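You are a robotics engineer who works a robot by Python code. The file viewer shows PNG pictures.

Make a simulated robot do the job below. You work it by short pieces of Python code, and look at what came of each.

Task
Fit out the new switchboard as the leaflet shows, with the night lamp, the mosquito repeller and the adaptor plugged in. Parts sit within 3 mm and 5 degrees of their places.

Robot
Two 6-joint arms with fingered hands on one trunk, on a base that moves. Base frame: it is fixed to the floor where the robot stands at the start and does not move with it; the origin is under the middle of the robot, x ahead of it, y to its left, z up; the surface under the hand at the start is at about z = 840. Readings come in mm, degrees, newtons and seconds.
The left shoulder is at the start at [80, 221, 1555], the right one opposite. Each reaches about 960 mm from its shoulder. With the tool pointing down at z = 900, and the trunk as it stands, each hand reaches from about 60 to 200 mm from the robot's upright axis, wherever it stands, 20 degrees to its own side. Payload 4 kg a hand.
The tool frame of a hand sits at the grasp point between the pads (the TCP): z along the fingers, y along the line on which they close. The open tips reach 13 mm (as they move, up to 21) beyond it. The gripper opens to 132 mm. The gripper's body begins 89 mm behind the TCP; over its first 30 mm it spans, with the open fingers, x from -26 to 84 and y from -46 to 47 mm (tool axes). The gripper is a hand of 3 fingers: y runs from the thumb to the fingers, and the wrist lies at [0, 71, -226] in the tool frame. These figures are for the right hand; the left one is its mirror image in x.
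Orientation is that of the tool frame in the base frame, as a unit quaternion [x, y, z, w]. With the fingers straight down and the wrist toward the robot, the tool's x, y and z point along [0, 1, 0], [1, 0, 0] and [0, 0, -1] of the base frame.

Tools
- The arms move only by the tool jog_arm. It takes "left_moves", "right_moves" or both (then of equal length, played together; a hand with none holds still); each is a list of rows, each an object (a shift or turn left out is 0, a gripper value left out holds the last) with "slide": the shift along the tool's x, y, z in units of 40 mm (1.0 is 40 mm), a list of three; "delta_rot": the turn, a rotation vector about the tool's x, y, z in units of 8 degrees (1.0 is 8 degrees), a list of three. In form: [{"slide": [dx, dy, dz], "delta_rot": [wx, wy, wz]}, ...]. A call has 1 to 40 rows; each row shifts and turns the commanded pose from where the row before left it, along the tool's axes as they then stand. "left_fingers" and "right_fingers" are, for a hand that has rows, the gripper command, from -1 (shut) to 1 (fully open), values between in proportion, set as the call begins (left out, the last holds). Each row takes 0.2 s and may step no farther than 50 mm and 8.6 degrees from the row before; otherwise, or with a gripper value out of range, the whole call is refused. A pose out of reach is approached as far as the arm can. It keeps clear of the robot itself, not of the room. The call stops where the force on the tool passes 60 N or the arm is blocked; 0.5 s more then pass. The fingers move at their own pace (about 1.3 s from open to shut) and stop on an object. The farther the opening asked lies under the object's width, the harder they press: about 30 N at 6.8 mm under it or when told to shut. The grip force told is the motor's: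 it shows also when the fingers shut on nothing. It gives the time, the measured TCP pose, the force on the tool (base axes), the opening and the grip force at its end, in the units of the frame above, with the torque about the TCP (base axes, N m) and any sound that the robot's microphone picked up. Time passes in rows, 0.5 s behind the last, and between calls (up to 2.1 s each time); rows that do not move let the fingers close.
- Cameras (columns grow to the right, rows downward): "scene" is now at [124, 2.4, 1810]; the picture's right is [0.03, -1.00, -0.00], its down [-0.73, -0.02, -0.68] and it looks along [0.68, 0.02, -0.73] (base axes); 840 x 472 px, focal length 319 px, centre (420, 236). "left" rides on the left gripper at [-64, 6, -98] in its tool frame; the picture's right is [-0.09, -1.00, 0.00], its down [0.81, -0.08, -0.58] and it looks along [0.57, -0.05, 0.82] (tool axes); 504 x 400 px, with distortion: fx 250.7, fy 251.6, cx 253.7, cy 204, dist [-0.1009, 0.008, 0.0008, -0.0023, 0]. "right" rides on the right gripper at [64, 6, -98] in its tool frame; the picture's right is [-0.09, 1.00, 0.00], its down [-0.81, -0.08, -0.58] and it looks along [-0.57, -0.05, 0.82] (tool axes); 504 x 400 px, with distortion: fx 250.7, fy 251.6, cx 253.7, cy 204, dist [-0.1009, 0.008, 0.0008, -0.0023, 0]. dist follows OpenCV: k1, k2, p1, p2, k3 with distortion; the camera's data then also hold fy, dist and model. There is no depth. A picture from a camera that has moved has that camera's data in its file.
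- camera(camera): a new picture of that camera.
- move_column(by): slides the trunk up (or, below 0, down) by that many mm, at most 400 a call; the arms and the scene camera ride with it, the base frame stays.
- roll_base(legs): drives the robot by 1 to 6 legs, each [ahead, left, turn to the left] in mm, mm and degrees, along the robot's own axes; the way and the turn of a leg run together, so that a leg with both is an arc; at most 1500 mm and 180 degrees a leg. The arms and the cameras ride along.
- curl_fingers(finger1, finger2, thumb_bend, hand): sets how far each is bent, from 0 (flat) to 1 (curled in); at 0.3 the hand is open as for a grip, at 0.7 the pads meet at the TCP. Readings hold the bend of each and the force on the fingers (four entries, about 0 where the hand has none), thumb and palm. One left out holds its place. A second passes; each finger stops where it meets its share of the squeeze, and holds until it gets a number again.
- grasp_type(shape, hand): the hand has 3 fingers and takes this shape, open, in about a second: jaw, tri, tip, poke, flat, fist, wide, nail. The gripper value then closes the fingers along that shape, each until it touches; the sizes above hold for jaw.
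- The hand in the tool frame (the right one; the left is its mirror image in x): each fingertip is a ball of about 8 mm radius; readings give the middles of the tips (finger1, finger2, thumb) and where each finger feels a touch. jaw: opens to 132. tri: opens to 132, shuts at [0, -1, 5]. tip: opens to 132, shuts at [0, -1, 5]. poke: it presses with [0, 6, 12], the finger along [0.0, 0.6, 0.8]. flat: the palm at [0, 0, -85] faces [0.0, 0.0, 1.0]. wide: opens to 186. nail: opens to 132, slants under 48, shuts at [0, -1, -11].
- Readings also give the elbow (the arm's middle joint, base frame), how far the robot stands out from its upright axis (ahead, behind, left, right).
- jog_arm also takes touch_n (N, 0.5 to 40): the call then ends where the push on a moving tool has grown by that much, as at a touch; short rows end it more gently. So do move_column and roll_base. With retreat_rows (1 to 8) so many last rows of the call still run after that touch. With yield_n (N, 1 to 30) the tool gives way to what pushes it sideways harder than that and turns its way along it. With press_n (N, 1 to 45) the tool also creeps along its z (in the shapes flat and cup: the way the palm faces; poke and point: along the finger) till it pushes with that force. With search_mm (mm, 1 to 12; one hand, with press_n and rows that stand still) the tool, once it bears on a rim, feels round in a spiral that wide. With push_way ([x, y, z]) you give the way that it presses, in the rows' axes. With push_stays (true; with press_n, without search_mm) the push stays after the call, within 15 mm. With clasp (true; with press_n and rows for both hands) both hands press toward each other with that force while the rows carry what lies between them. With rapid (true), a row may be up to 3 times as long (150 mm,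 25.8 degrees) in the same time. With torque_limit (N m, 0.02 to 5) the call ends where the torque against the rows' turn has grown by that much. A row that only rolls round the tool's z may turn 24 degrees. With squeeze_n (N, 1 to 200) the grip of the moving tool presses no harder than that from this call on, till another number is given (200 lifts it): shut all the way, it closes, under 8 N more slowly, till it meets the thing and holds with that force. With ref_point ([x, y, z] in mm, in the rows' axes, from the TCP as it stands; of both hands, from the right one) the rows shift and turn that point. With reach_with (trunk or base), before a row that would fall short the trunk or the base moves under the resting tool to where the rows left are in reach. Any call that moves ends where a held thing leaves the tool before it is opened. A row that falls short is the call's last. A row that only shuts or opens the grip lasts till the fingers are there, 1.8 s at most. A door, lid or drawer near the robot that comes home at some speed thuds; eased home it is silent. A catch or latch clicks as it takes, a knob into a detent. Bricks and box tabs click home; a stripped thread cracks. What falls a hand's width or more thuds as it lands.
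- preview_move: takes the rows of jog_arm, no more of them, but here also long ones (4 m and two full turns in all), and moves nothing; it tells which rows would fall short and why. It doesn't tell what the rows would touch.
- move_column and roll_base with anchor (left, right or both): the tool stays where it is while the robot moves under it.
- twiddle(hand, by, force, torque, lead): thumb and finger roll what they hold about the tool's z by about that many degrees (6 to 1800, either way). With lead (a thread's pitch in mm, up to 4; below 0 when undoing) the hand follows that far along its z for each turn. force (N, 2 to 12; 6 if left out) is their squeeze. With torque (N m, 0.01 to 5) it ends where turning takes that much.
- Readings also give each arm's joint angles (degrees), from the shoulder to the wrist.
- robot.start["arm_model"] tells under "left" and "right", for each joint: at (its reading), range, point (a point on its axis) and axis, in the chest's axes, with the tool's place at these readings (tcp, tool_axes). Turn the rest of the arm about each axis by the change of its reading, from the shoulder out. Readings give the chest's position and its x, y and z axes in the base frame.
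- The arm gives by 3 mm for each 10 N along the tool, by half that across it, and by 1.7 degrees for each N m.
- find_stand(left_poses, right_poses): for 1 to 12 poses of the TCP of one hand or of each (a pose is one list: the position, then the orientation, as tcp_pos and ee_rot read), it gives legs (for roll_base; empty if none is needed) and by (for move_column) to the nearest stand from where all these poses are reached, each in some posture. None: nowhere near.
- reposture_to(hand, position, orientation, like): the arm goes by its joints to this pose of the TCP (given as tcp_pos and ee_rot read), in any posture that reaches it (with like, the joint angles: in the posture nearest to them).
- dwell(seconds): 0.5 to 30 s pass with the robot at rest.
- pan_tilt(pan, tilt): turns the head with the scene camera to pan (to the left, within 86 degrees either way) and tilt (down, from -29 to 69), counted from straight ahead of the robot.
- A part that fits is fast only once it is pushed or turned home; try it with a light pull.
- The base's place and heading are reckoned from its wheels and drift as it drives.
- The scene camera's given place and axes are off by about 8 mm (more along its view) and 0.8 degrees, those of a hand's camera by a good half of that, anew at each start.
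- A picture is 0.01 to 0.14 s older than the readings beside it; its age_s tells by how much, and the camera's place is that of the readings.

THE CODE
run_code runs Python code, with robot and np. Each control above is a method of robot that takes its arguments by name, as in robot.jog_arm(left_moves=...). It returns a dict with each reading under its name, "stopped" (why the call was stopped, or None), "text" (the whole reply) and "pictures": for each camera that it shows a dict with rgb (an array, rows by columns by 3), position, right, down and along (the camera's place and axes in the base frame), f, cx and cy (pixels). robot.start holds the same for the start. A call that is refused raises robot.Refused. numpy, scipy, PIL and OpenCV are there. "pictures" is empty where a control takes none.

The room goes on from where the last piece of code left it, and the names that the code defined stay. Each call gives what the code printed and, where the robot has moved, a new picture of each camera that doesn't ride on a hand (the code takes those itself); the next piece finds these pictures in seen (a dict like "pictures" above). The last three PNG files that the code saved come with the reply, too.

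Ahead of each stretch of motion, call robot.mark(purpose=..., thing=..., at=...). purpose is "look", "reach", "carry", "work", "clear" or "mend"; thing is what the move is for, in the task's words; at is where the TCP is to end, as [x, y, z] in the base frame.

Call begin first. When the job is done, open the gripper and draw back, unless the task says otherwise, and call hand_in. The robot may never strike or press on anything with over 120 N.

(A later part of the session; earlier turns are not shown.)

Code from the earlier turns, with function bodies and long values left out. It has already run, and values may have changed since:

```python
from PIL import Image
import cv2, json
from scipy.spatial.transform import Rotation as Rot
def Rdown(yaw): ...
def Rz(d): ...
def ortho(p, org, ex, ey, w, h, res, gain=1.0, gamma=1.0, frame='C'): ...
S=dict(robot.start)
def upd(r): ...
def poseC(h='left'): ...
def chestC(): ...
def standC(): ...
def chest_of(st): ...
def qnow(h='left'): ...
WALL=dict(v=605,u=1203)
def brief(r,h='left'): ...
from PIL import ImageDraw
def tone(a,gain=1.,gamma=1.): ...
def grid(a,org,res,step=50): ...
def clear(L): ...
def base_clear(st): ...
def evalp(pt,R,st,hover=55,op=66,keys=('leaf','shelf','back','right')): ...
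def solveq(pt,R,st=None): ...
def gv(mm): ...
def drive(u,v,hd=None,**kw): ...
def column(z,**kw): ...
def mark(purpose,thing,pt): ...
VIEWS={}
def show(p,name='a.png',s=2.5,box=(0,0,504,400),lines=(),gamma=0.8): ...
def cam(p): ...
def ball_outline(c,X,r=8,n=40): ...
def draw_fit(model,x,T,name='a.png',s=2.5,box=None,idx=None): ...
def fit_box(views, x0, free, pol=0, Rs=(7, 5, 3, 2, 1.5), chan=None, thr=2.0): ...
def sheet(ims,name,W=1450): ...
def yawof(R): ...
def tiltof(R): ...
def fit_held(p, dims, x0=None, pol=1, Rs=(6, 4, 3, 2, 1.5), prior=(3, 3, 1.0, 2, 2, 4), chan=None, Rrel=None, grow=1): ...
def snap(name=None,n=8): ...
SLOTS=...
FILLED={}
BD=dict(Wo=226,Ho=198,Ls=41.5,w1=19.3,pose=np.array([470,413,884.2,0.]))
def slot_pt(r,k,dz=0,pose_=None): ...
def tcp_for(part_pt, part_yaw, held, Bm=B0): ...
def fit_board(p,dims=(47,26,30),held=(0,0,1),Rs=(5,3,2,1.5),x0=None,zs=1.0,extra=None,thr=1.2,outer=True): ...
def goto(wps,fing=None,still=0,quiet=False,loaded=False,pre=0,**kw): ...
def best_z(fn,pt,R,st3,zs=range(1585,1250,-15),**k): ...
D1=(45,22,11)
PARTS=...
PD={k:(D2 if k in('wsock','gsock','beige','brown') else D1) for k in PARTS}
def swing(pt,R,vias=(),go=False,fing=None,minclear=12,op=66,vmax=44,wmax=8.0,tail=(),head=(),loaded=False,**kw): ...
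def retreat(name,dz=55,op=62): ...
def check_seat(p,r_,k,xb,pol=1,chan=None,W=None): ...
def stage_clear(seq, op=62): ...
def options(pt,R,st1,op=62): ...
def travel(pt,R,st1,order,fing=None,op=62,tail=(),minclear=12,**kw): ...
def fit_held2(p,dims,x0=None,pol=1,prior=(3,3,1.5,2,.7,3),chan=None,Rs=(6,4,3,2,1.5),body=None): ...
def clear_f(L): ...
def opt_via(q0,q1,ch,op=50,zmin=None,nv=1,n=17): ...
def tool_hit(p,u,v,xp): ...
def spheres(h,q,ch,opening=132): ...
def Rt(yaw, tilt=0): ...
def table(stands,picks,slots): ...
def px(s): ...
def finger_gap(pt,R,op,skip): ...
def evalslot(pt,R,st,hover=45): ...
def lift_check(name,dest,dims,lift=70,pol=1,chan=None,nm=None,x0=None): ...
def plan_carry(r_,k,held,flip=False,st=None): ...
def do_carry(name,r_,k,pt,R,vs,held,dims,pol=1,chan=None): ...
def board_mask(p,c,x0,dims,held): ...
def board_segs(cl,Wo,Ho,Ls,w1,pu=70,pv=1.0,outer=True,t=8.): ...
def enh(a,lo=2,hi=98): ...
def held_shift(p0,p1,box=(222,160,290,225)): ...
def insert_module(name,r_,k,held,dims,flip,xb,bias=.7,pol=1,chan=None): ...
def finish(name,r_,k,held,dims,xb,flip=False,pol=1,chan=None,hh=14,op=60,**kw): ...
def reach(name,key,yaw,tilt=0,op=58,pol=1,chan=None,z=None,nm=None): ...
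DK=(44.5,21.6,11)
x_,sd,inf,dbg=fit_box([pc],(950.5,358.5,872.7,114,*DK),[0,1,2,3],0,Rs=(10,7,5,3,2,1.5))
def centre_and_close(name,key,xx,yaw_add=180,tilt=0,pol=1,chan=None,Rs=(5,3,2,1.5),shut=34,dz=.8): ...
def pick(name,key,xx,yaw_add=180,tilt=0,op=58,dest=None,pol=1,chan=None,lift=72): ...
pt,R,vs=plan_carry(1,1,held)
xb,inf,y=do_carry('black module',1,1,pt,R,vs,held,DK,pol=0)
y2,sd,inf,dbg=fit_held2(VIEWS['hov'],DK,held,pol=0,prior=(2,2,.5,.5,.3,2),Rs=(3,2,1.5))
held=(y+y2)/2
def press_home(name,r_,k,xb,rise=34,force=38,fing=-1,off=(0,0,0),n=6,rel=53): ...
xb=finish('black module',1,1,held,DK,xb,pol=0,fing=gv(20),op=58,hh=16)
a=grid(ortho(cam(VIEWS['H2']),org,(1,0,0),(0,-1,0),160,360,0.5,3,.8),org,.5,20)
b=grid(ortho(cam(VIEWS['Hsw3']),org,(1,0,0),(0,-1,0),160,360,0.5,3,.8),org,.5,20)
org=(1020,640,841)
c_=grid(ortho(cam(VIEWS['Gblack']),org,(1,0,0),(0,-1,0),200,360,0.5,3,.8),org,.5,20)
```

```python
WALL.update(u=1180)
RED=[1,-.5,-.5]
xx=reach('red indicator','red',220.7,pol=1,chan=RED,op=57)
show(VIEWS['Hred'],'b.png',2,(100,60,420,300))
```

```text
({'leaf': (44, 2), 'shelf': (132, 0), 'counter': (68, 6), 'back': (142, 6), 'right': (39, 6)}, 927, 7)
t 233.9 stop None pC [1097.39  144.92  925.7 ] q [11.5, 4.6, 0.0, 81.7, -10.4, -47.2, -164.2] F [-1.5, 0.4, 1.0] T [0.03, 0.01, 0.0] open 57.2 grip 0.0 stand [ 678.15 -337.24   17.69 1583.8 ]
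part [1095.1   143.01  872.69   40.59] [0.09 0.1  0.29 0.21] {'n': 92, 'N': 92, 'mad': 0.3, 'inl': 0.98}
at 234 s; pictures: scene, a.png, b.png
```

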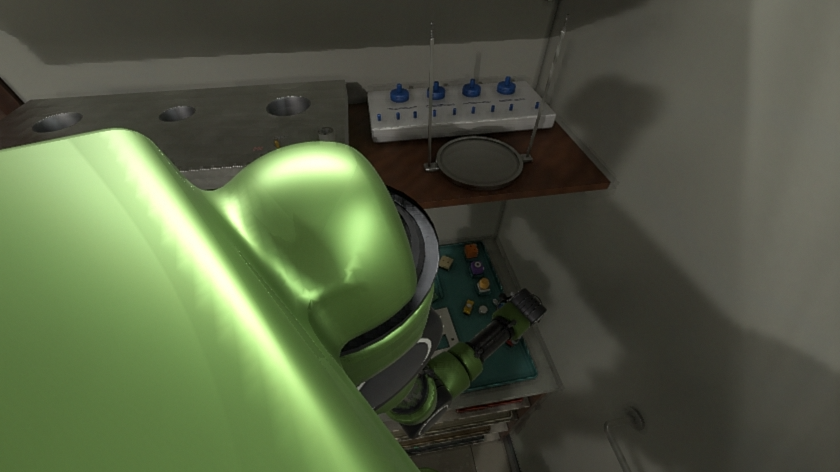

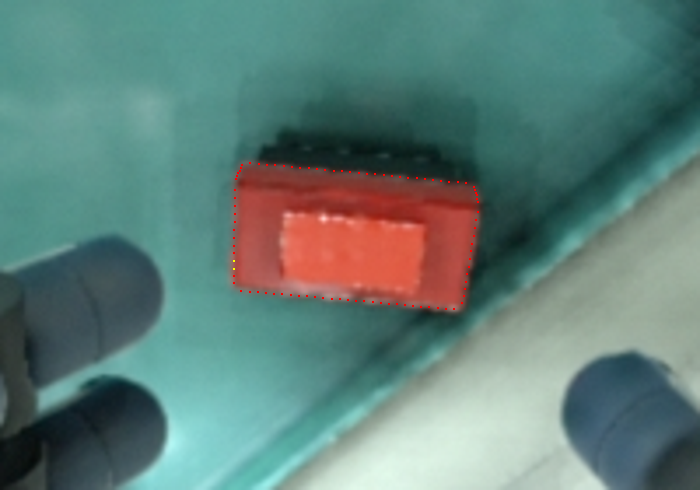

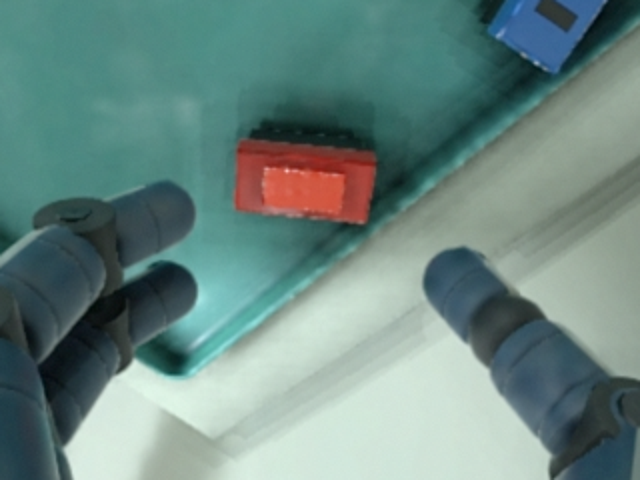

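```python
held=pick('red indicator','red',xx,op=57,dest=slot_pt(1,0,12),pol=0)
for st3 in[(775,-342,17.5),(785,-342,17.5),(795,-342,17.5),(785,-350,17.5)]:
    print(st3,base_clear(st3),[evalslot(slot_pt(1,0,12),Rdown(0),(*st3,z)) for z in(1584,1574)])
st1=(785,-343,17.6,1584)
pt,R=tcp_for(slot_pt(1,0,28+18),BD['pose'][3],held)
o=options(pt+[0,0,20],R,st1,op=45)
```

```text
gap [(43.7, 'blue'), (104.6, 'knob')]
low [1093.37  143.06  872.92   40.29] {'n': 92, 'N': 92, 'mad': 0.28, 'inl': 0.96} err tool [ 2.21 -0.2   2.03] 0.5
low [1094.45  144.27  872.45   40.25] {'n': 92, 'N': 92, 'mad': 0.26, 'inl': 0.89} err tool [-0.87  1.09  0.6 ] -0.0
open 40.1 [9.1, 9.8, 0.1, 0.1, 19.1, 0.0] [[-12.5, 27.2, 5.6], [11.3, 27.9, 4.9], [0.1, -27.4, 3.4]]
held [ 2.73 -0.4   1.11  0.75 -0.16 -0.54] [0.13 0.11 0.18 0.37 0.19 0.26] {'n': 123, 'N': 159, 'mad': 0.1, 'inl': 0.89} open 40.1
(775, -342, 17.5) (34, 64) [((25, 'leaf'), [100, 29, 0, 40, -43, -57, -98]), ((19, 'leaf'), [100, 28, 0, 44, -42, -59, -100])]
(785, -342, 17.5) (34, 54) [((28, 'leaf'), [101, 31, 0, 38, -43, -56, -98]), ((21, 'leaf'), [101, 29, 0, 42, -42, -58, -100])]
(795, -342, 17.5) (34, 44) [((31, 'leaf'), [102, 32, 0, 35, -43, -54, -98]), ((24, 'leaf'), [102, 31, 0, 40, -42, -56, -100])]
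(785, -350, 17.5) (42, 54) [None, ((25, 'leaf'), [101, 31, 0, 39, -42, -57, -99])]
AB {'leaf': 40, 'shelf': 112, 'back': 108, 'right': 34, 'low': 26}
BA {'leaf': 50, 'shelf': 116, 'back': 114, 'right': -73, 'low': 26}
q [ 102.   26.    0.   56.  -37.  -65. -109.] base (35, 54)
at 239 s; pictures: scene, a.png
```

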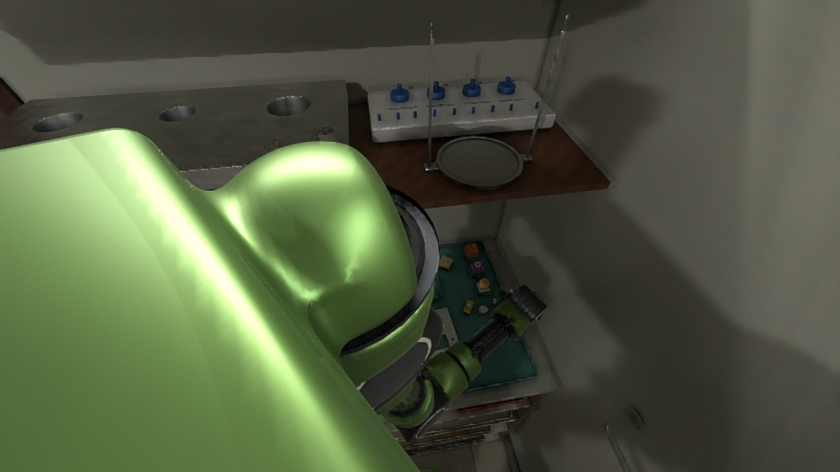

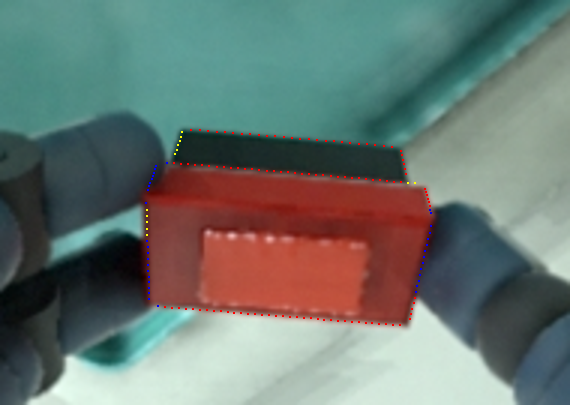

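```python
DC=(44.6,21.8,11)
held,sd,inf,dbg=fit_held2(VIEWS['Gred'],DC,held,pol=0,Rs=(3,2,1.5));print(held,inf)
print(clear(spheres('right',qnow('right'),chest_of(st1))))
mark('carry','red indicator',slot_pt(1,0,12))
mid=(790,360,950);vs=opt_via(qnow(),solveq(mid,Rdown(300)),chestC(),45,zmin=942)
swing(mid,Rdown(300),vias=vs,op=45,go=True)
drive(*st1[:3]);print(evalslot(slot_pt(1,0,12),Rdown(0),standC()))
pt,R,vs=plan_carry(1,0,held)
xb,inf,y=do_carry('red indicator',1,0,pt,R,vs,held,DC,pol=0)
```

```text
[ 2.29 -0.54  0.47  0.08 -0.07 -0.12] {'n': 121, 'N': 157, 'mad': 0.11, 'inl': 0.93}
{'leaf': (578, 5), 'shelf': (670, 0), 'counter': (451, 5), 'back': (1053, 5), 'right': (110, 3)}
({'leaf': (143, 5), 'shelf': (177, 3), 'counter': (89, 6), 'back': (168, 6), 'right': (36, 6)}, 947, 6)
t 241.4 stop None pC [791.57 363.83 950.8 ] q [53.2, 7.1, 0.0, 82.8, -32.6, -65.2, -123.5] F [0.3, -0.8, 0.0] T [-0.03, 0.01, 0.02] open 40.1 grip 20.6 stand [ 678.15 -337.24   17.69 1582.3 ]
t 243.4 stop None pC [898.26 356.04 950.2 ] q [53.1, 7.0, 0.0, 82.7, -32.7, -65.0, -123.5] F [0.6, 0.3, -0.2] T [-0.04, 0.02, -0.01] open 40.1 grip 20.3 stand [ 782.34 -341.89   17.69 1584.3 ]
((27, 'leaf'), [101, 30, 0, 39, -43, -56, -98])
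({'leaf': (47, 2), 'shelf': (117, 1), 'counter': (84, 6), 'back': (149, 6), 'right': (194, 3)}, 942, 6)
12 [[895, 356, 952], [826, 379, 947], [754, 392, 944], [681, 397, 942], [607, 392, 942], [534, 379, 945]] every row is in reach
({'leaf': (47, 2), 'shelf': (117, 1), 'counter': (84, 6), 'back': (149, 6), 'right': (194, 3)}, 942, 6)
t 247.1 stop None pC [468.17 356.34 931.2 ] q [101.4, 26.1, 0.0, 52.4, -39.4, -62.7, -105.3] F [-0.2, -0.2, -0.4] T [0.0, 0.02, 0.0] open 40.2 grip 20.0 stand [ 782.2  -341.89   17.69 1583.5 ]
board [465.9  414.1  883.61  -0.02] [0.2  0.09 0.08 0.03] {'n': 133, 'N': 278, 'mad': 0.12, 'inl': 0.97}
held [ 2.58 -0.87  0.28  0.34 -0.21 -0.56] {'n': 83, 'N': 120, 'mad': 0.19, 'inl': 0.94}
at 247 s; pictures: scene, b.png
```

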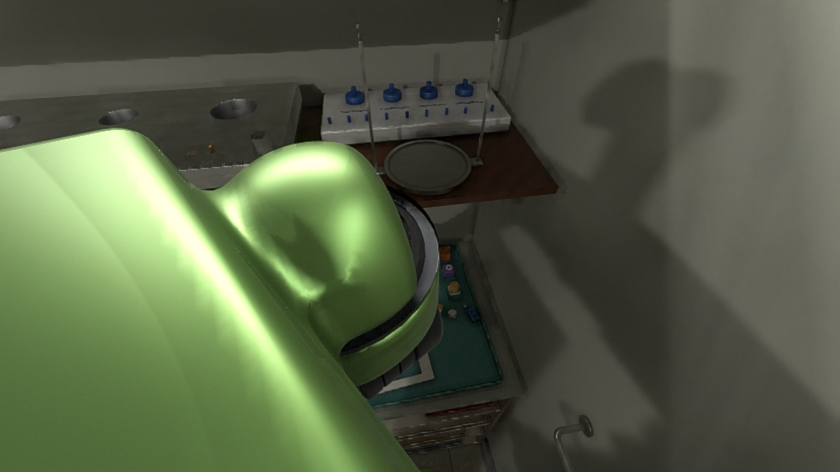

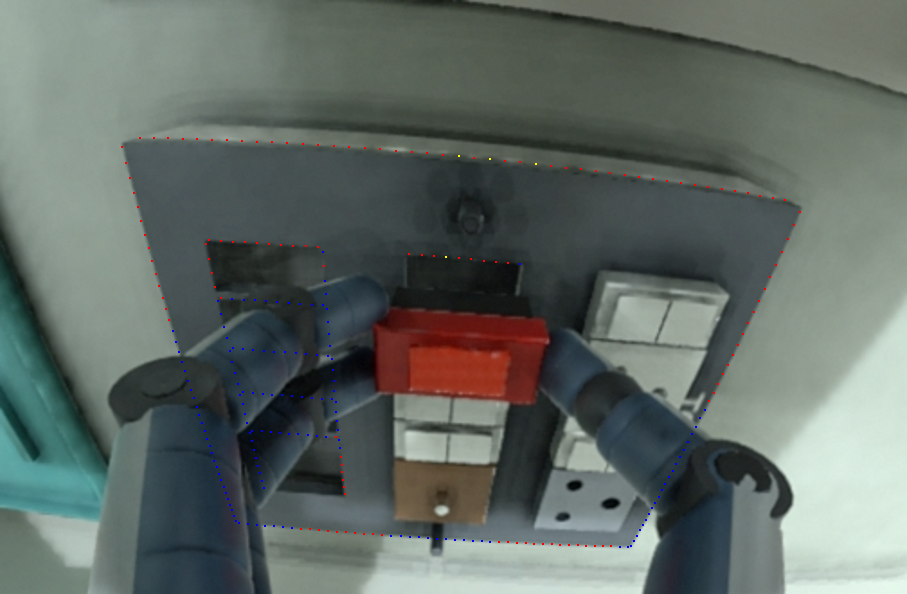

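```python
held=(held+y)/2
xb=finish('red indicator',1,0,held,DC,xb,pol=0,fing=gv(14),op=40,hh=14)
pc=VIEWS['out10'];xb,sd,inf,_=fit_board(pc,dims=None,x0=xb);print(xb,inf)
show(pc,'b.png',4.5,(160,100,440,300),gamma=.6)
```

```text
board [466.18 413.69 883.66  -0.05] {'n': 117, 'N': 278, 'mad': 0.12, 'inl': 1.0}
held change [ 0.05 -0.08 -0.64  0.15  0.09 -0.19] {'n': 83, 'N': 120, 'mad': 0.28, 'inl': 0.96}
err [ 0.82 -1.7   1.57] yawerr 0.33
no touch [0.9, -1.6, 3.7] part-seat [-0.14  1.01  4.22] {'n': 119, 'N': 278, 'mad': 0.11, 'inl': 0.99}
t 254.0 stop None pC [465.28 358.29 907.6 ] q [101.4, 31.7, 0.0, 37.9, -42.8, -56.4, -98.7] F [-2.7, -11.8, 36.4] T [-0.3, -0.04, -0.08] open 19.3 grip 22.1 stand [ 782.34 -342.03   17.69 1583.9 ]
  >> heard: snap
  tips [[-11.5, 16.3, 2.8], [12.0, 9.1, 2.0], [-0.1, -12.2, 0.7]] [28.5, 12.0, 0.0, 0.0, 20.5, 0.0] tcp above frame 23.1
cmd offset [  1.11   0.21 -16.76]
t 255.2 stop None pC [465.04 359.57 962.4 ] q [101.5, 25.5, 0.0, 58.7, -37.9, -67.3, -109.1] F [-0.8, -0.4, 0.9] T [-0.03, 0.0, -0.01] open 40.0 grip 0.1 stand [ 782.27 -341.96   17.69 1582.4 ]
[465.42 414.41 884.26   0.05] {'n': 138, 'N': 268, 'mad': 0.15, 'inl': 0.96}
at 255 s; pictures: scene, a.png, c.png, b.png
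```

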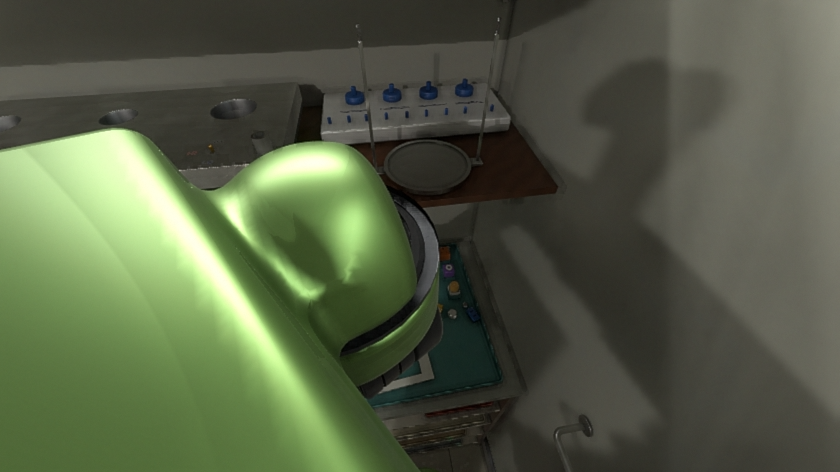

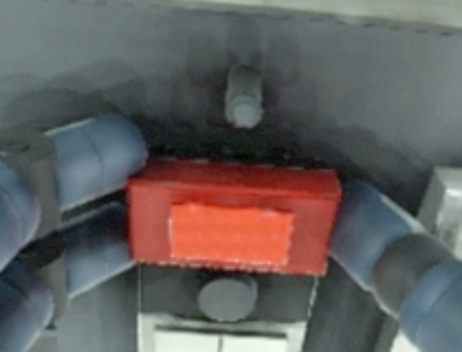

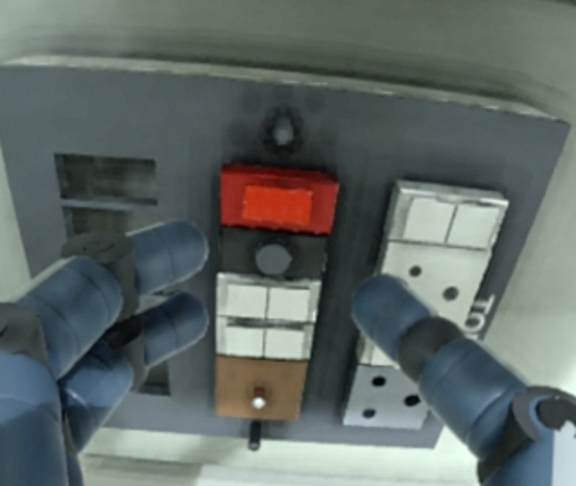

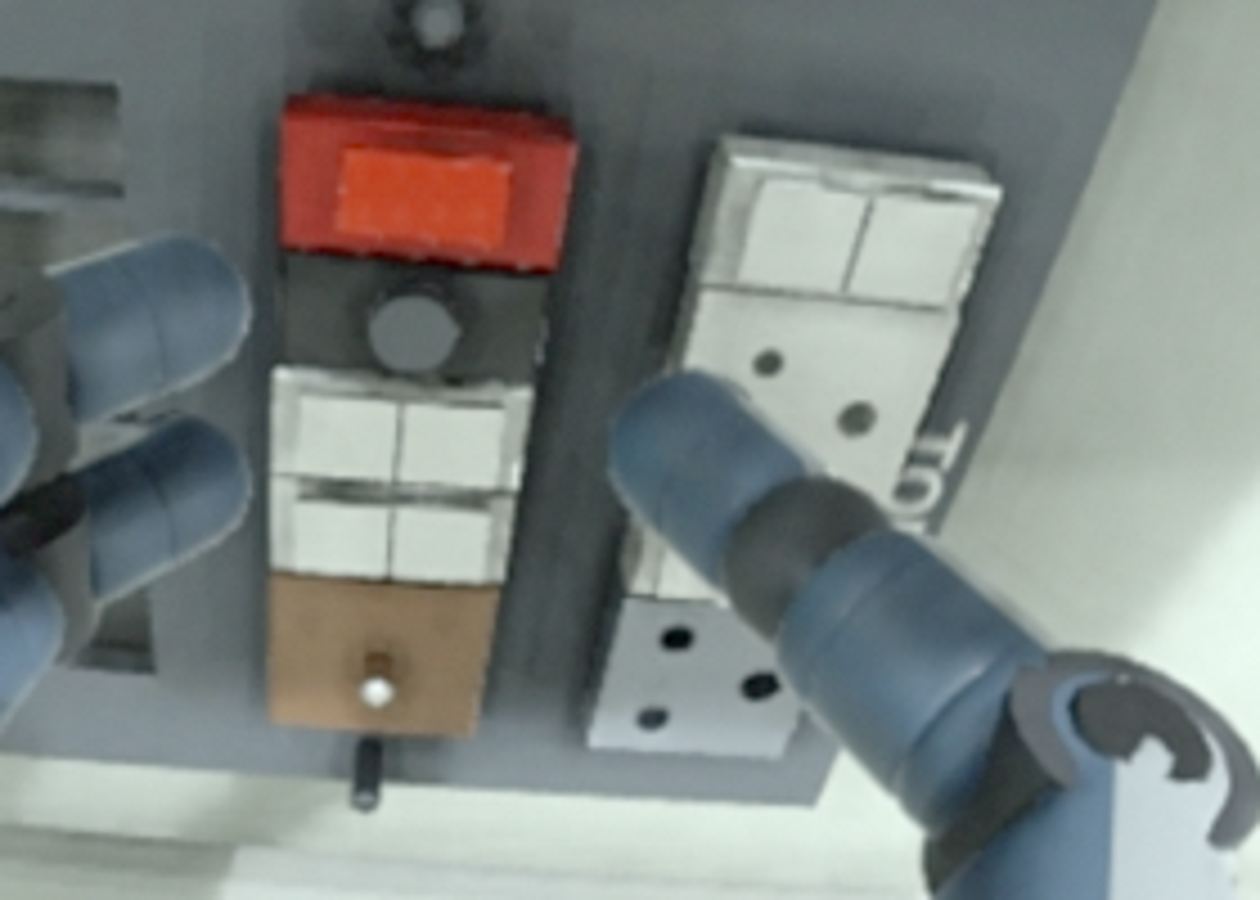

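```python
BD['pose']=np.array([466.,414.,884.,0.])
PARTS['sw5']=(866,541,88.7)
for tl in(4,7):
  for st3 in[tuple(standC()[:3]),(750,-342,17.7),(730,-360,17.7),(785,-354,22)]:
    a=best_z(evalp,(866,541,874),Rt(358.7,tl),st3,zs=range(1480,1300,-10),op=36)
    b=best_z(evalslot,slot_pt(2,3,12),Rt(270,tl),st3,zs=range(1585,1400,-10))
    print(tl,np.round(st3),a[0] if a else None,max(b) if b else None)
```

```text
4 [ 782. -342.   18.] ((11, 'back'), 1390, [59, 51, 0, 31, -40, -89, -73]) ((23, 'leaf'), 1575, [102, 31, 0, 40, 34, -41, 131])
4 [ 750. -342.   18.] ((11, 'back'), 1380, [56, 53, 0, 28, -39, -90, -71]) ((21, 'leaf'), 1585, [99, 28, 0, 43, 32, -40, 135])
4 [ 730. -360.   18.] ((11, 'back'), 1320, [55, 59, 0, 27, -39, -94, -73]) ((23, 'leaf'), 1585, [96, 30, 0, 39, 31, -37, 137])
4 [ 785 -354   22] ((11, 'back'), 1360, [54, 55, 0, 29, -40, -90, -74]) ((24, 'leaf'), 1575, [96, 32, 0, 38, 34, -39, 133])
7 [ 782. -342.   18.] ((23, 'back'), 1420, [59, 50, 0, 28, -41, -83, -68]) None
7 [ 750. -342.   18.] ((23, 'back'), 1400, [56, 51, 0, 30, -40, -87, -68]) ((24, 'leaf'), 1585, [100, 29, 0, 40, 36, -41, 133])
7 [ 730. -360.   18.] ((23, 'back'), 1350, [55, 56, 0, 28, -40, -90, -69]) ((26, 'leaf'), 1585, [98, 32, 0, 36, 36, -38, 134])
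7 [ 785 -354   22] ((23, 'back'), 1390, [54, 53, 0, 27, -40, -86, -69]) ((21, 'leaf'), 1565, [97, 32, 0, 39, 36, -43, 133])
at 255 s; pictures: none, as the robot has not moved
```

```python
Rs5=Rt(358.7,5);st=standC()
print(evalp((866,541,874),Rs5,(*st[:3],1395),op=36),evalslot(slot_pt(2,3,12),Rt(270,5),(*st[:3],1575)))
mid=np.array([860,430,945.]);mark('reach','white switch',(866,541,874))
print([solveq(mid,Rs5,(*st[:3],z)).round(0) for z in(1583,1490,1395)])
vs=opt_via(qnow(),solveq(mid,Rs5),chestC(),40,zmin=935)
swing(mid,Rs5,vias=vs,op=40,go=True,fing=gv(38))
column(1395,anchor='left')
```

```text
((15, 'back'), [59, 50, 0, 33, -40, -88, -73]) ((24, 'leaf'), [103, 31, 0, 38, 36, -41, 130])
[array([ 57.,  27.,   0.,  53., -40., -87., -70.]), array([  57.,   25.,    0.,   72.,  -41., -100.,  -81.]), array([  57.,   27.,    0.,   85.,  -43., -111.,  -91.])]
({'leaf': (49, 5), 'shelf': (95, 1), 'counter': (82, 6), 'back': (112, 3), 'right': (198, 3)}, 940, 6)
t 258.1 stop None pC [861.07 426.68 942.4 ] q [57.6, 25.9, 0.0, 54.7, -39.9, -87.8, -70.6] F [-0.2, -0.2, 0.4] T [-0.01, 0.0, 0.02] open 38.4 grip 0.0 stand [ 782.2  -341.89   17.69 1582.5 ]
t 261.5 stop None pC [860.36 426.7  944.2 ] q [57.6, 26.0, 0.0, 86.3, -43.6, -111.7, -91.9] F [0.4, 0.2, 0.1] T [-0.02, 0.0, -0.02] open 38.4 grip 0.0 stand [ 782.27 -341.96   17.69 1395.3 ]
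at 261 s; pictures: scene
```

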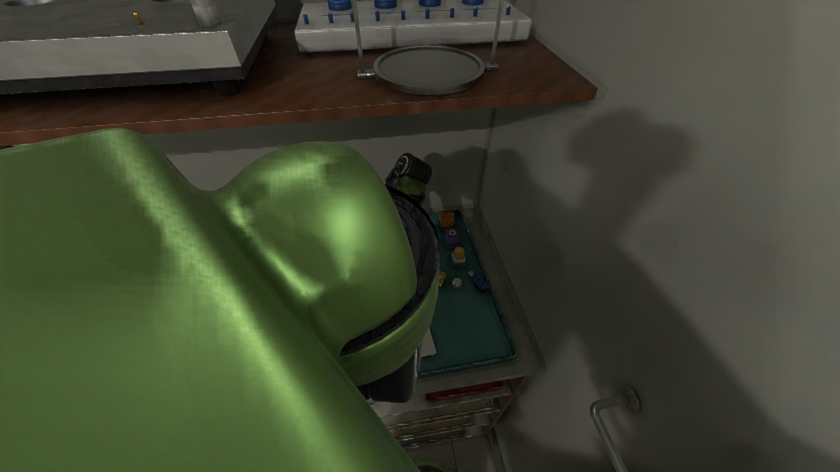

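```python
pc=snap('M5');org=(760,640,841)
a=grid(ortho(cam(pc),org,(1,0,0),(0,-1,0),400,160,0.4,2.2,.9),org,.4,20)
x_,sd,inf,dbg=fit_box([pc],(866,541,873.3,88.7,*D1),[0,1,3],1,Rs=(6,4,3,2,1.5));print(x_,inf)
sheet([a,show(pc,None,2,(0,150,504,400))],'a.png')
```

```text
[863.52 540.34 873.3   88.97  45.    22.    11.  ] {'n': 88, 'N': 92, 'mad': 0.12, 'inl': 0.99}
at 261 s; pictures: a.png
```

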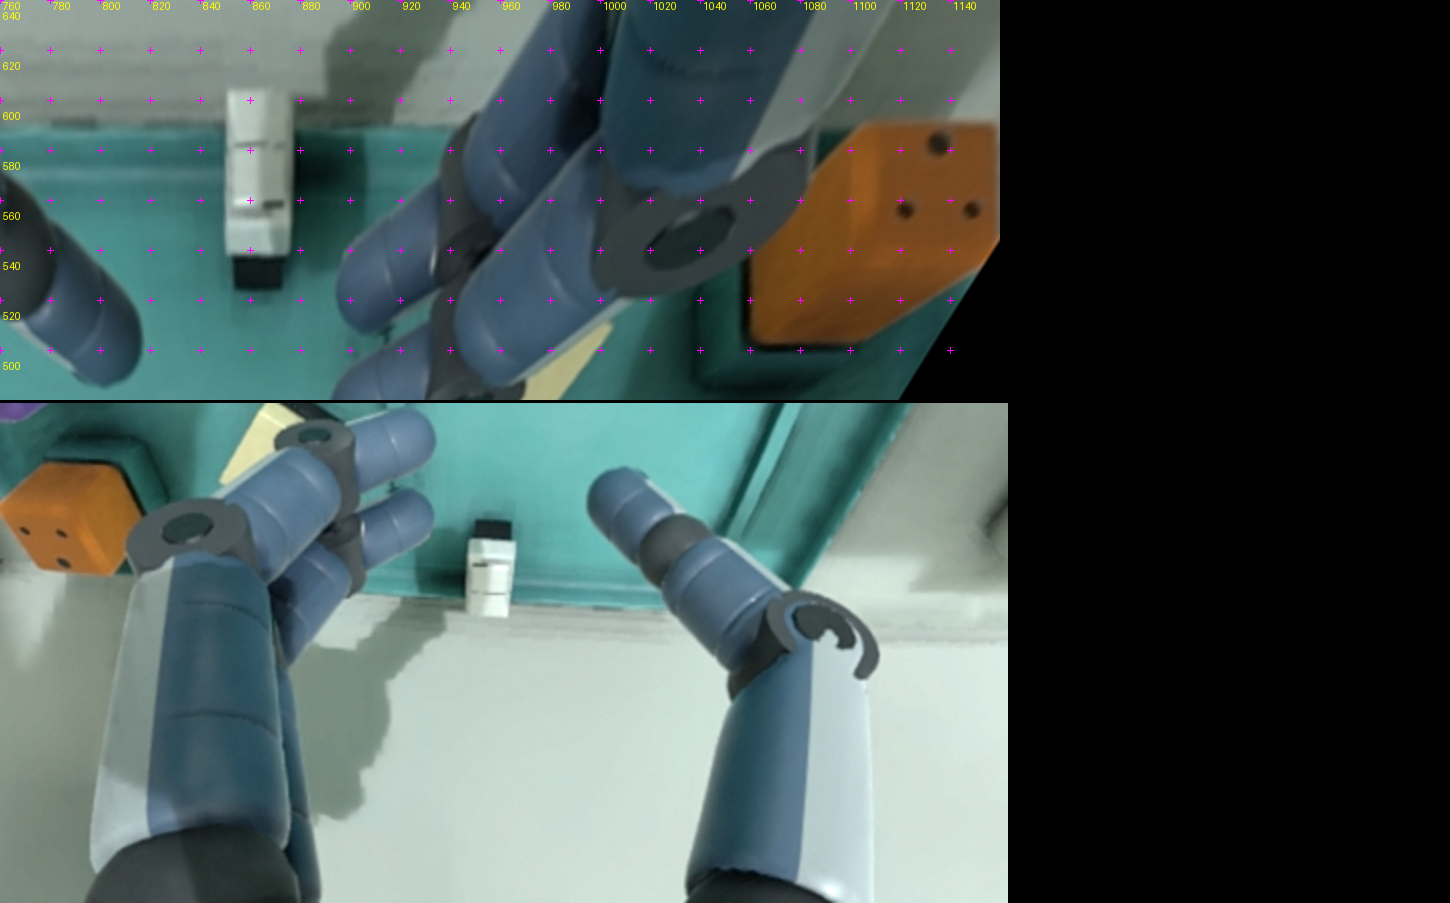

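```python
DX=(22,45,11);PD['sw5']=DX;xx=np.array([x_[0],x_[1],873.3,x_[3]-90]);PARTS['sw5']=tuple(xx[[0,1,3]])
Rg=Rt(xx[3],5);g=np.array([xx[0],xx[1],874.2]);g[:2]-=(Rg@[.7,0,4.5])[:2]
p,R=poseC();mark('reach','white switch',g)
goto([(np.array([862,455,938.]),Rg,1),(g+[0,-45,52],Rg,1),(g+[0,-14,40],Rg,1),(g-Rg[:,2]*24,Rg,1),(g-Rg[:,2]*11,Rg,1),(g-Rg[:,2]*3,Rg,1),(g,Rg,1)],fing=gv(38))
centre_and_close('white switch','sw5',xx,yaw_add=0,tilt=5,pol=1,shut=12)
p,R=poseC();mark('carry','white switch',slot_pt(2,3,12))
goto([(p+[0,-1,10],R,1),(p+[0,-15,30],R,1),(p+[0,-50,42],R,1),(p+[0,-70,45],R,1)],quiet=True)
p2=snap('Gsw5');held,sd,inf,dbg=fit_held2(p2,DX,[.7,0,0,0,-5,0],pol=1,body=(18.5,41,17),prior=(3,3,1.5,2,.7,3));print('held',held,sd,inf,S['left_opening']);del PARTS['sw5']
draw_fit(*dbg,'a.png',s=3.5,box=(160,115,350,250))
```

```text
t 264.0 stop None pC [864.18 538.43 873.7 ] q [59.9, 47.2, 0.0, 37.5, -40.0, -89.4, -74.3] F [0.2, 0.0, 0.2] T [-0.02, 0.03, -0.03] open 38.4 grip 0.1 stand [ 782.27 -341.96   17.69 1395.3 ]
low [863.46 541.35 873.84  -1.09] {'n': 92, 'N': 92, 'mad': 0.13, 'inl': 0.96} err tool [ 0.08 -0.44  0.1 ] 0.2
open 20.8 [9.2, 9.2, 0.1, 0.0, 18.2, 0.0] [[-11.4, 15.7, 5.3], [12.2, 16.7, 4.2], [-0.5, -17.0, 3.3]]
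held [ 1.44 -0.5  -0.12  2.15 -4.55  0.36] [0.08 0.05 0.18 0.26 0.17 0.12] {'n': 110, 'N': 159, 'mad': 0.15, 'inl': 0.96} 20.8
at 267 s; pictures: scene, a.png
```

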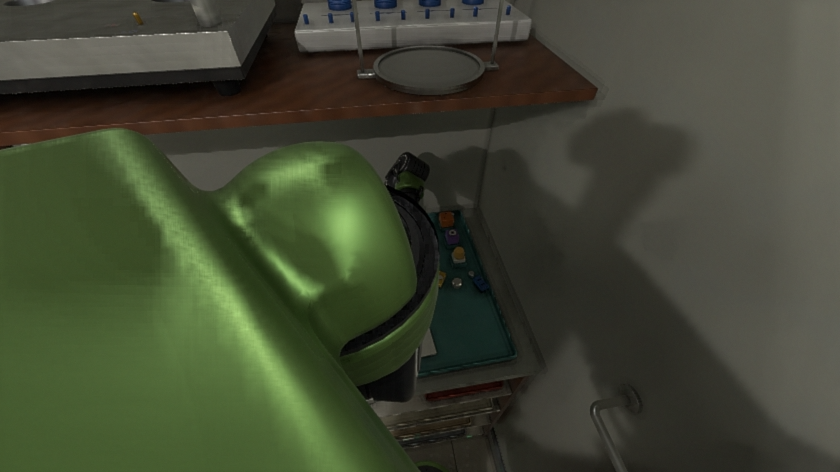

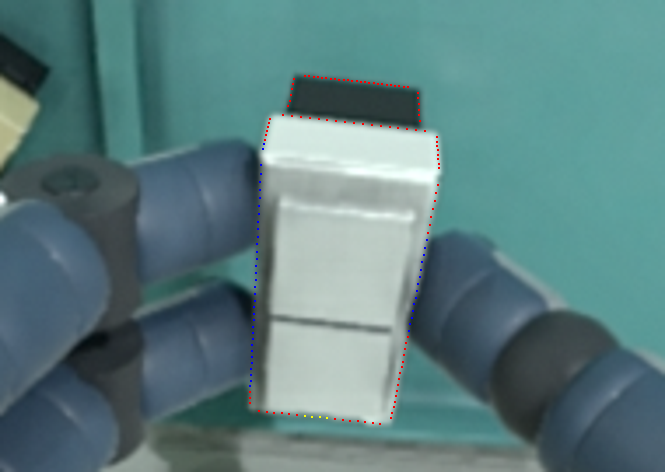

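```python
st=standC();c_=stage_clear([(qnow(),st),(qnow(),np.r_[st[:3],1575])],30);print(c_);assert c_['shelf']>18
column(1575)
pt,R=tcp_for(slot_pt(2,3,28+18),BD['pose'][3]+270,held);print(pt,yawof(R),tiltof(R),evalslot(slot_pt(2,3,12),R,standC()))
vs=opt_via(qnow(),solveq(pt+[0,0,22],R),chestC(),25,zmin=950,nv=2)
swing(pt+[0,0,22],R,vias=vs,tail=[(pt,R)],op=25)
```

```text
{'leaf': 176, 'shelf': 29, 'back': 90, 'right': 197, 'low': 11}
t 269.4 stop None pC [ 864.57  467.8  1100.3 ] q [58.3, 31.6, 0.0, 72.9, -41.7, -105.6, -86.2] F [-0.5, -0.4, -0.6] T [-0.02, 0.01, 0.02] open 20.8 grip 20.0 stand [ 782.27 -341.96   17.69 1575.5 ]
[534.57 424.74 929.78] 270.269424674728 [ 4.55 -2.14] ((31, 'leaf'), [102, 33, 0, 36, 33, -41, 133])
({'leaf': (51, 2), 'shelf': (29, 3), 'counter': (89, 6), 'back': (51, 5), 'right': (194, 3)}, 950, 5)
36 [[860, 467, 1100], [822, 456, 1007], [766, 447, 964], [722, 460, 958], [666, 459, 959], [599, 433, 953]] every row is in reach
at 269 s; pictures: scene
```

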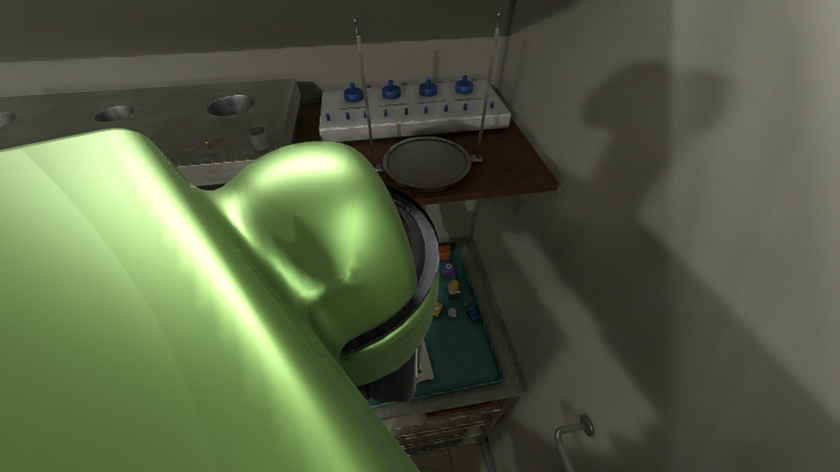

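```python
mark('carry','white switch',slot_pt(2,3,12))
swing(pt+[0,0,22],R,vias=vs,tail=[(pt,R)],op=25,go=True)
pc=snap('hov');xb,sd,inf,dbg=fit_board(pc,dims=(25,50,30),held=held,Rs=(9,6,4,3,2,1.5));print('board',xb,sd,inf)
y,sd,inf2,dbg2=fit_held(pc,DX,held,pol=1,prior=(2,2,.3,.5,.3,2));print('held',y,inf2)
draw_fit(*dbg,'b.png',s=2.4,box=(0,0,504,400))
```

```text
({'leaf': (51, 2), 'shelf': (29, 3), 'counter': (89, 6), 'back': (51, 5), 'right': (194, 3)}, 950, 5)
t 277.1 stop None pC [533.63 426.06 929.9 ] q [103.1, 29.8, 0.0, 48.0, 28.7, -49.1, 137.7] F [-0.4, -0.5, 0.4] T [0.01, -0.01, 0.0] open 19.9 grip 19.8 stand [ 782.2  -341.89   17.69 1575.2 ]
board [468.11 414.63 884.35  -0.08] [0.14 0.16 0.11 0.07] {'n': 52, 'N': 258, 'mad': 0.07, 'inl': 1.0}
held [ 1.01 -0.14  0.23  2.12 -4.94  3.26] {'n': 69, 'N': 122, 'mad': 0.29, 'inl': 0.78}
at 277 s; pictures: scene, b.png
```

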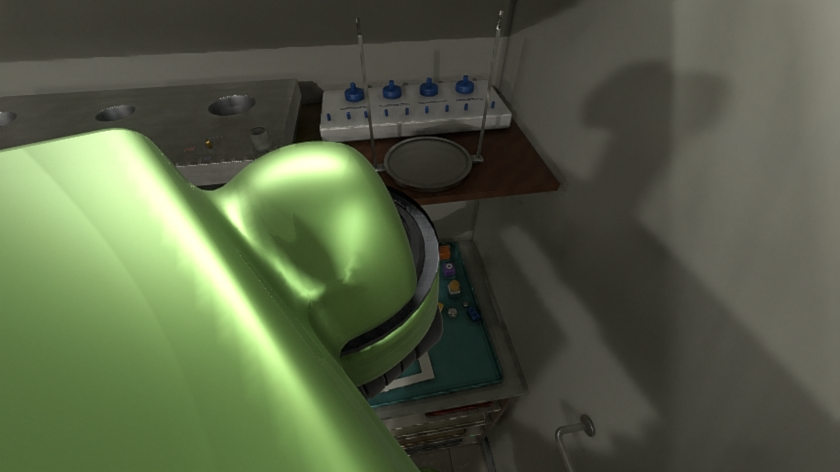

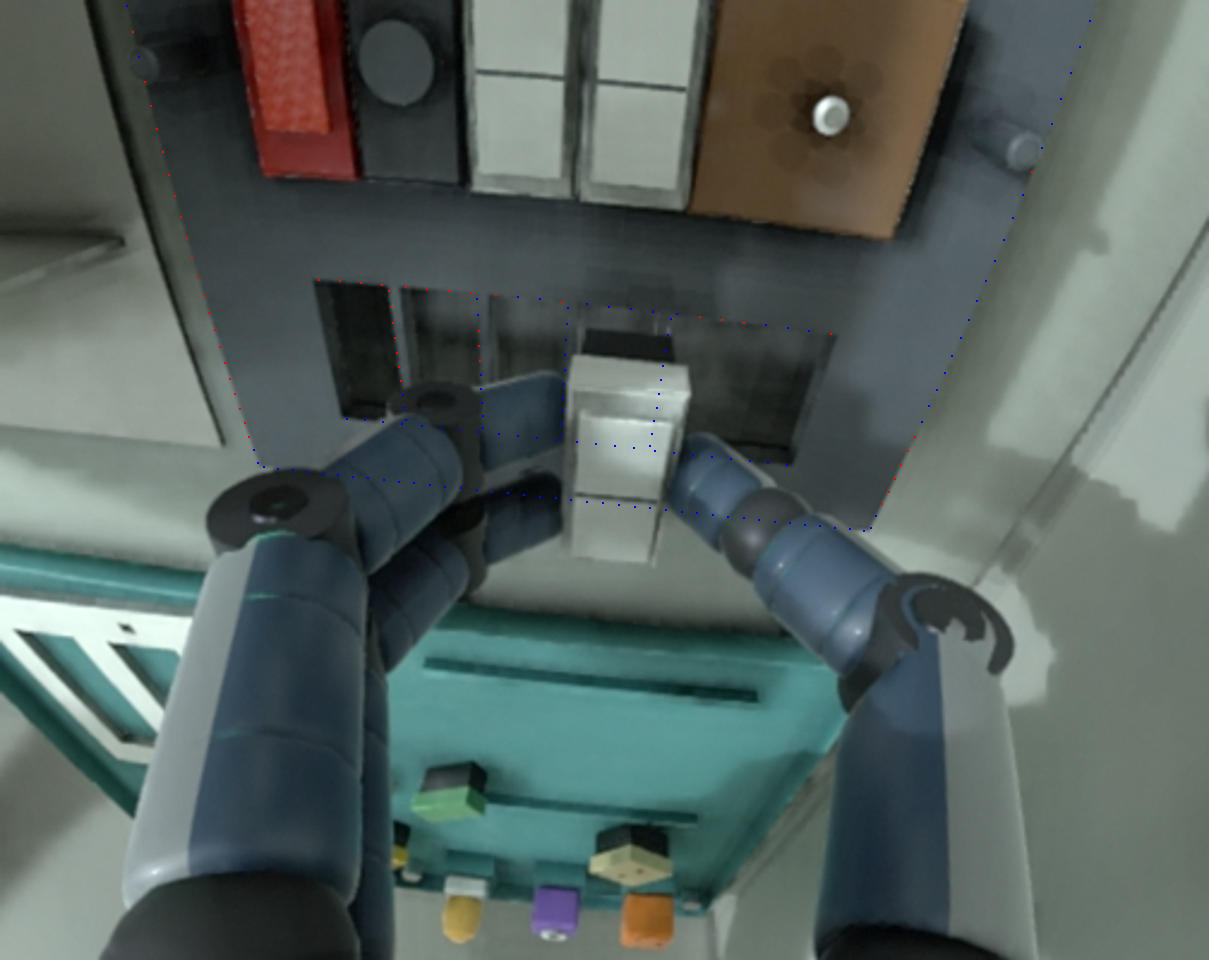

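```python
for k_ in FILLED: FILLED[k_]=11.5
def finger_mask(p,c,grow=3):
    s_=p['S'];R=Rot.from_quat(s_['left_ee_rot']).as_matrix();t=np.array(s_['left_tcp_pos']);m=np.zeros((400,504),np.uint8)
    for i,tp in enumerate(s_['left_fingertips']):
        tp=np.array(tp,float);sg=1 if i<2 else -1;o=abs(tp[1]);km=5 if i==2 else 0
        ch_=[(tp,7.5),(np.array([tp[0],sg*min(o*.72+21,68),-14.]),10),(np.array([tp[0],sg*(min(o*.34+39,56)+km),-47.]),13),(np.array([tp[0],sg*(34+km),-85.]),13)]
        for (a,ra),(b,rb) in zip(ch_[:-1],ch_[1:]):
            for k in np.linspace(0,1,8):
                uv=ball_outline(c,R@(a+(b-a)*k)+t,ra+(rb-ra)*k,20)
                if np.abs(uv).max()<1500: cv2.fillConvexPoly(m,uv.round().astype(np.int32),1)
    return cv2.dilate(m,np.ones((2*grow+1,2*grow+1),np.uint8))
xb,sd,inf,dbg=fit_board(pc,dims=(25,50,30),held=held,x0=xb,Rs=(4,3,2,1.5),thr=.9);print('board',xb,sd,inf)
a=draw_fit(*dbg,None,s=2,box=(30,0,480,260))
y,sd,inf2,dbg2=fit_held2(pc,DX,held+[0,-.8,0,0,0,1.5],pol=0,body=(18.5,41,17),prior=(2,2,.3,1,.3,2),Rs=(3,2,1.5));print('held',y,sd,inf2)
sheet(a+draw_fit(*dbg2,None,s=4.5,box=(205,125,320,250)),'a.png')
```

```text
board [468.08 414.63 884.35  -0.07] [0.14 0.16 0.11 0.07] {'n': 55, 'N': 258, 'mad': 0.07, 'inl': 1.0}
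held [ 1.76 -1.01  0.99  0.36 -4.56  1.22] [0.08 0.05 0.16 0.3  0.16 0.14] {'n': 115, 'N': 159, 'mad': 0.25, 'inl': 0.88}
at 277 s; pictures: a.png
```

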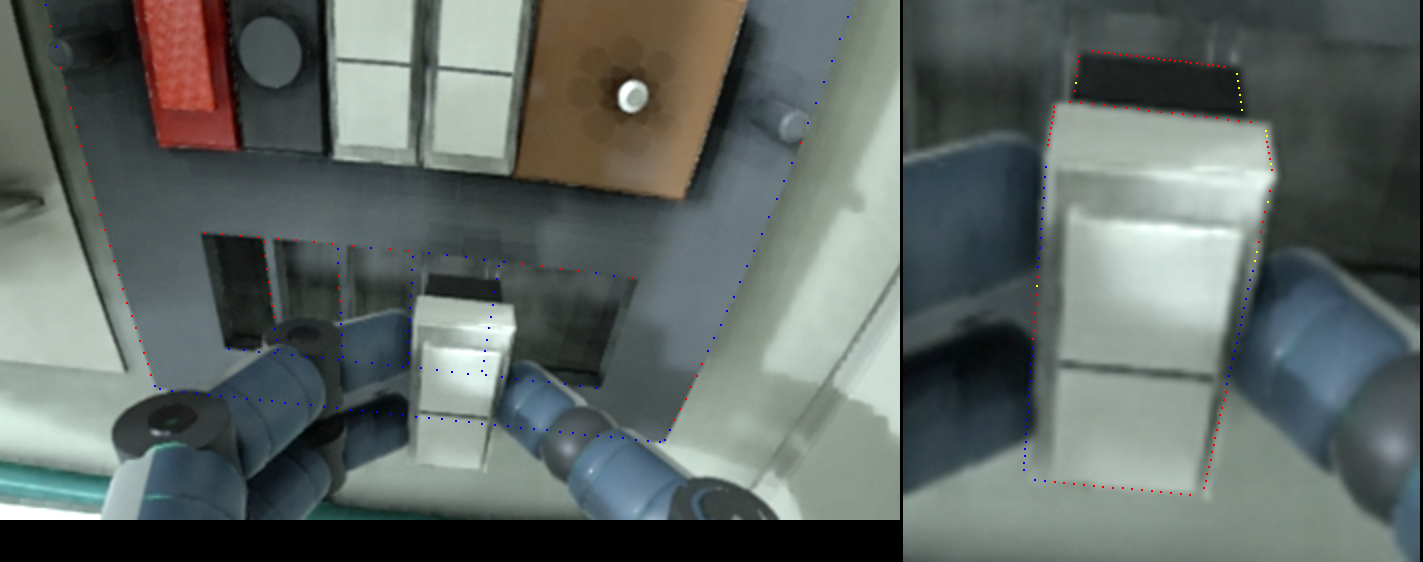

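```python
m=dbg[0](dbg[1])[0][5];a=tone(pc['rgb'],1.5,.8);a[m>0]=(a[m>0]*.5+[120,0,0]).astype(np.uint8)
Image.fromarray(a).resize((756,600)).save('a.png')
```

```text
at 277 s; pictures: a.png
```

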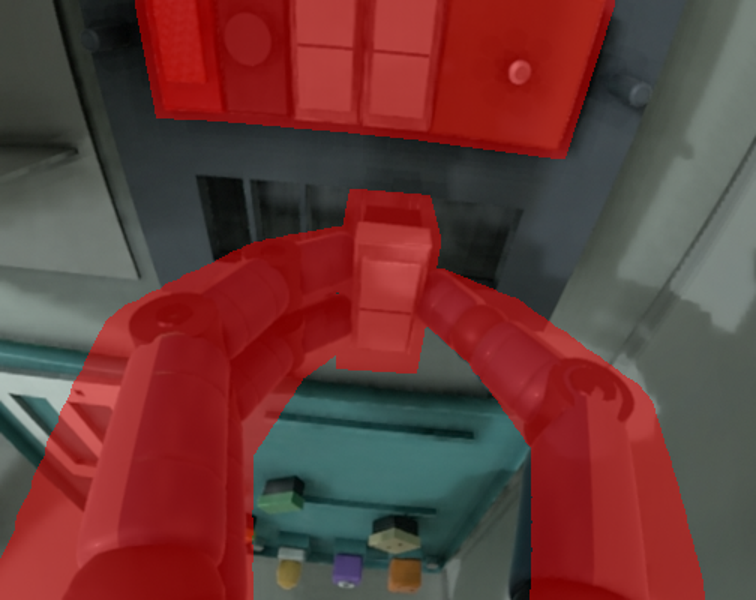

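```python
def board_ortho(p,xb,z=0,box=(-20,105,140,210),res=.2,rects=None,gain=None):
    M=Rz(xb[3]);org=xb[:3]+M@[box[0],box[1],z]
    a=ortho(dict(cam(p)),org,M[:,0],-M[:,1],box[2],box[3],res,gain or 200/np.percentile(p['rgb'],90),.8);im=Image.fromarray(a);d=ImageDraw.Draw(im)
    if rects is None: rects=[(0,0,BD['Wo'],BD['Ho'])]+[((r-1)*70,y_,BD['Ls'],BD['w1']+22.5*(n-1)) for r in SLOTS for k,(y_,n) in enumerate(SLOTS[r]) if (r,k) not in FILLED]
    for cx,cy,w,h in rects: d.rectangle([(cx-w/2-box[0])/res,(box[1]-cy-h/2)/res,(cx+w/2-box[0])/res,(box[1]-cy+h/2)/res],outline=(255,255,0))
    return im
sheet([board_ortho(pc,xb,0,(0,105,125,210)),board_ortho(pc,xb,11,(-25,105,75,210),rects=[(0,y_,45,22.5*n-.5) for y_,n in SLOTS[1]])],'a.png')
```

```text
at 277 s; pictures: a.png
```

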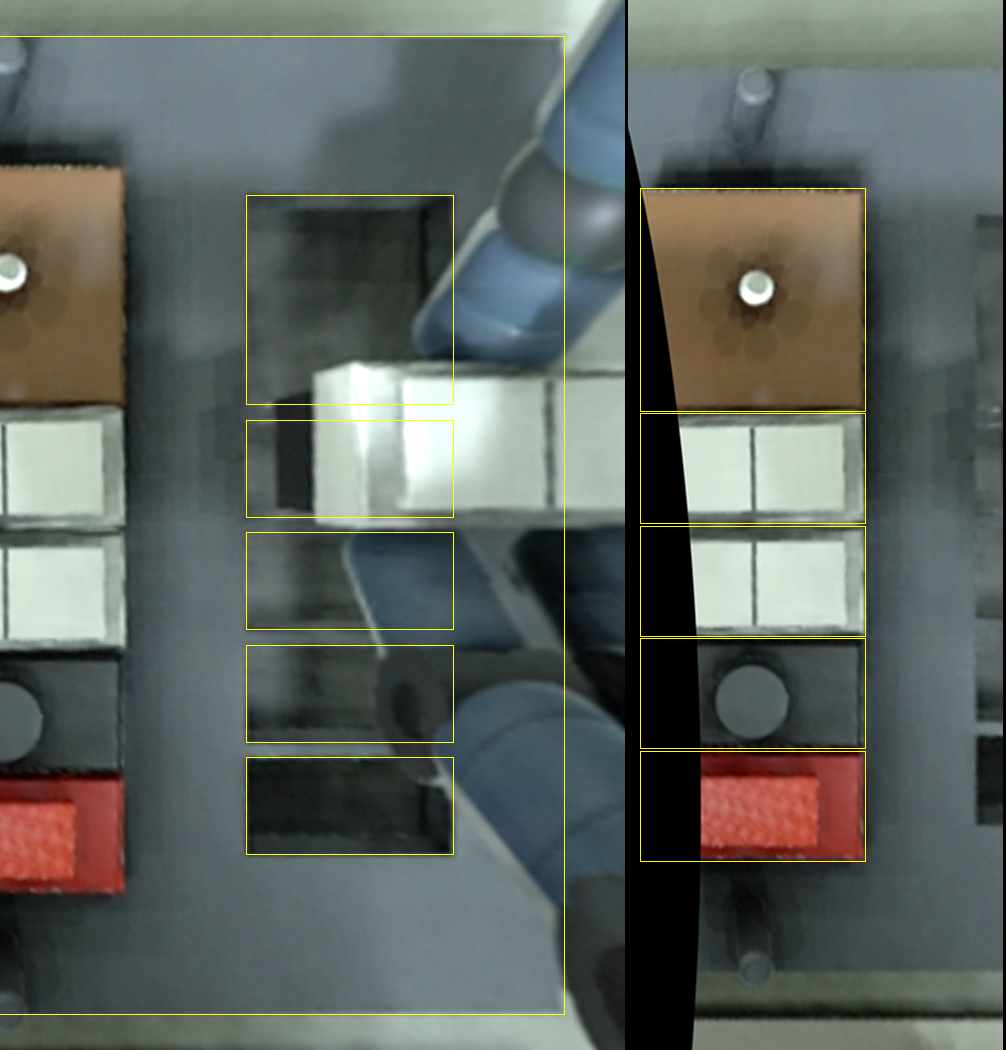

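```python
held=np.array([1.55,-1.1,.4,.4,-4.56,1.2]);h=held.copy();h[0]-=.7
pt,R=tcp_for(slot_pt(2,3,28+3.5,xb),xb[3]+270,h);p,_=poseC()
r=goto([(np.r_[pt[:2],p[2]-1.5],R,1),(pt,R,3)],touch_n=5)
pc=snap('pre',n=12);xb,sd,inf,dbg=fit_board(pc,dims=(25,50,30),held=held,x0=xb,Rs=(5,4,3,2),thr=.9);print('board',xb,sd,inf)
y,sd,inf2,dbg2=fit_held2(pc,DX,held,pol=0,body=(18.5,41,17),prior=(2,2,.3,1,.3,2),Rs=(3,2,1.5));print('held',y,sd,inf2)
pt,R=tcp_for(slot_pt(2,3,28+2.5,xb),xb[3]+270,h);print('err',poseC()[0]-pt,yawof(poseC()[1])-yawof(R))
sheet(draw_fit(*dbg,None,s=2,box=(30,0,480,260))+draw_fit(*dbg2,None,s=4.5,box=(205,115,320,250)),'a.png')
```

```text
t 279.0 stop None pC [538.69 423.39 915.  ] q [103.2, 29.0, 0.0, 46.2, 31.3, -45.4, 135.8] F [-0.5, 0.9, 0.4] T [-0.03, -0.01, 0.01] open 19.9 grip 19.7 stand [ 782.27 -341.96   17.69 1575.2 ]
board [468.06 414.96 885.42  -0.  ] [0.12 0.14 0.07 0.06] {'n': 62, 'N': 258, 'mad': 0.14, 'inl': 0.97}
held [ 1.42 -1.45  0.18  0.27 -4.57  0.33] [0.07 0.04 0.14 0.27 0.15 0.14] {'n': 114, 'N': 159, 'mad': 0.16, 'inl': 0.9}
err [0.67 0.71 0.05] -0.09402714215417518
at 279 s; pictures: scene, a.png
```

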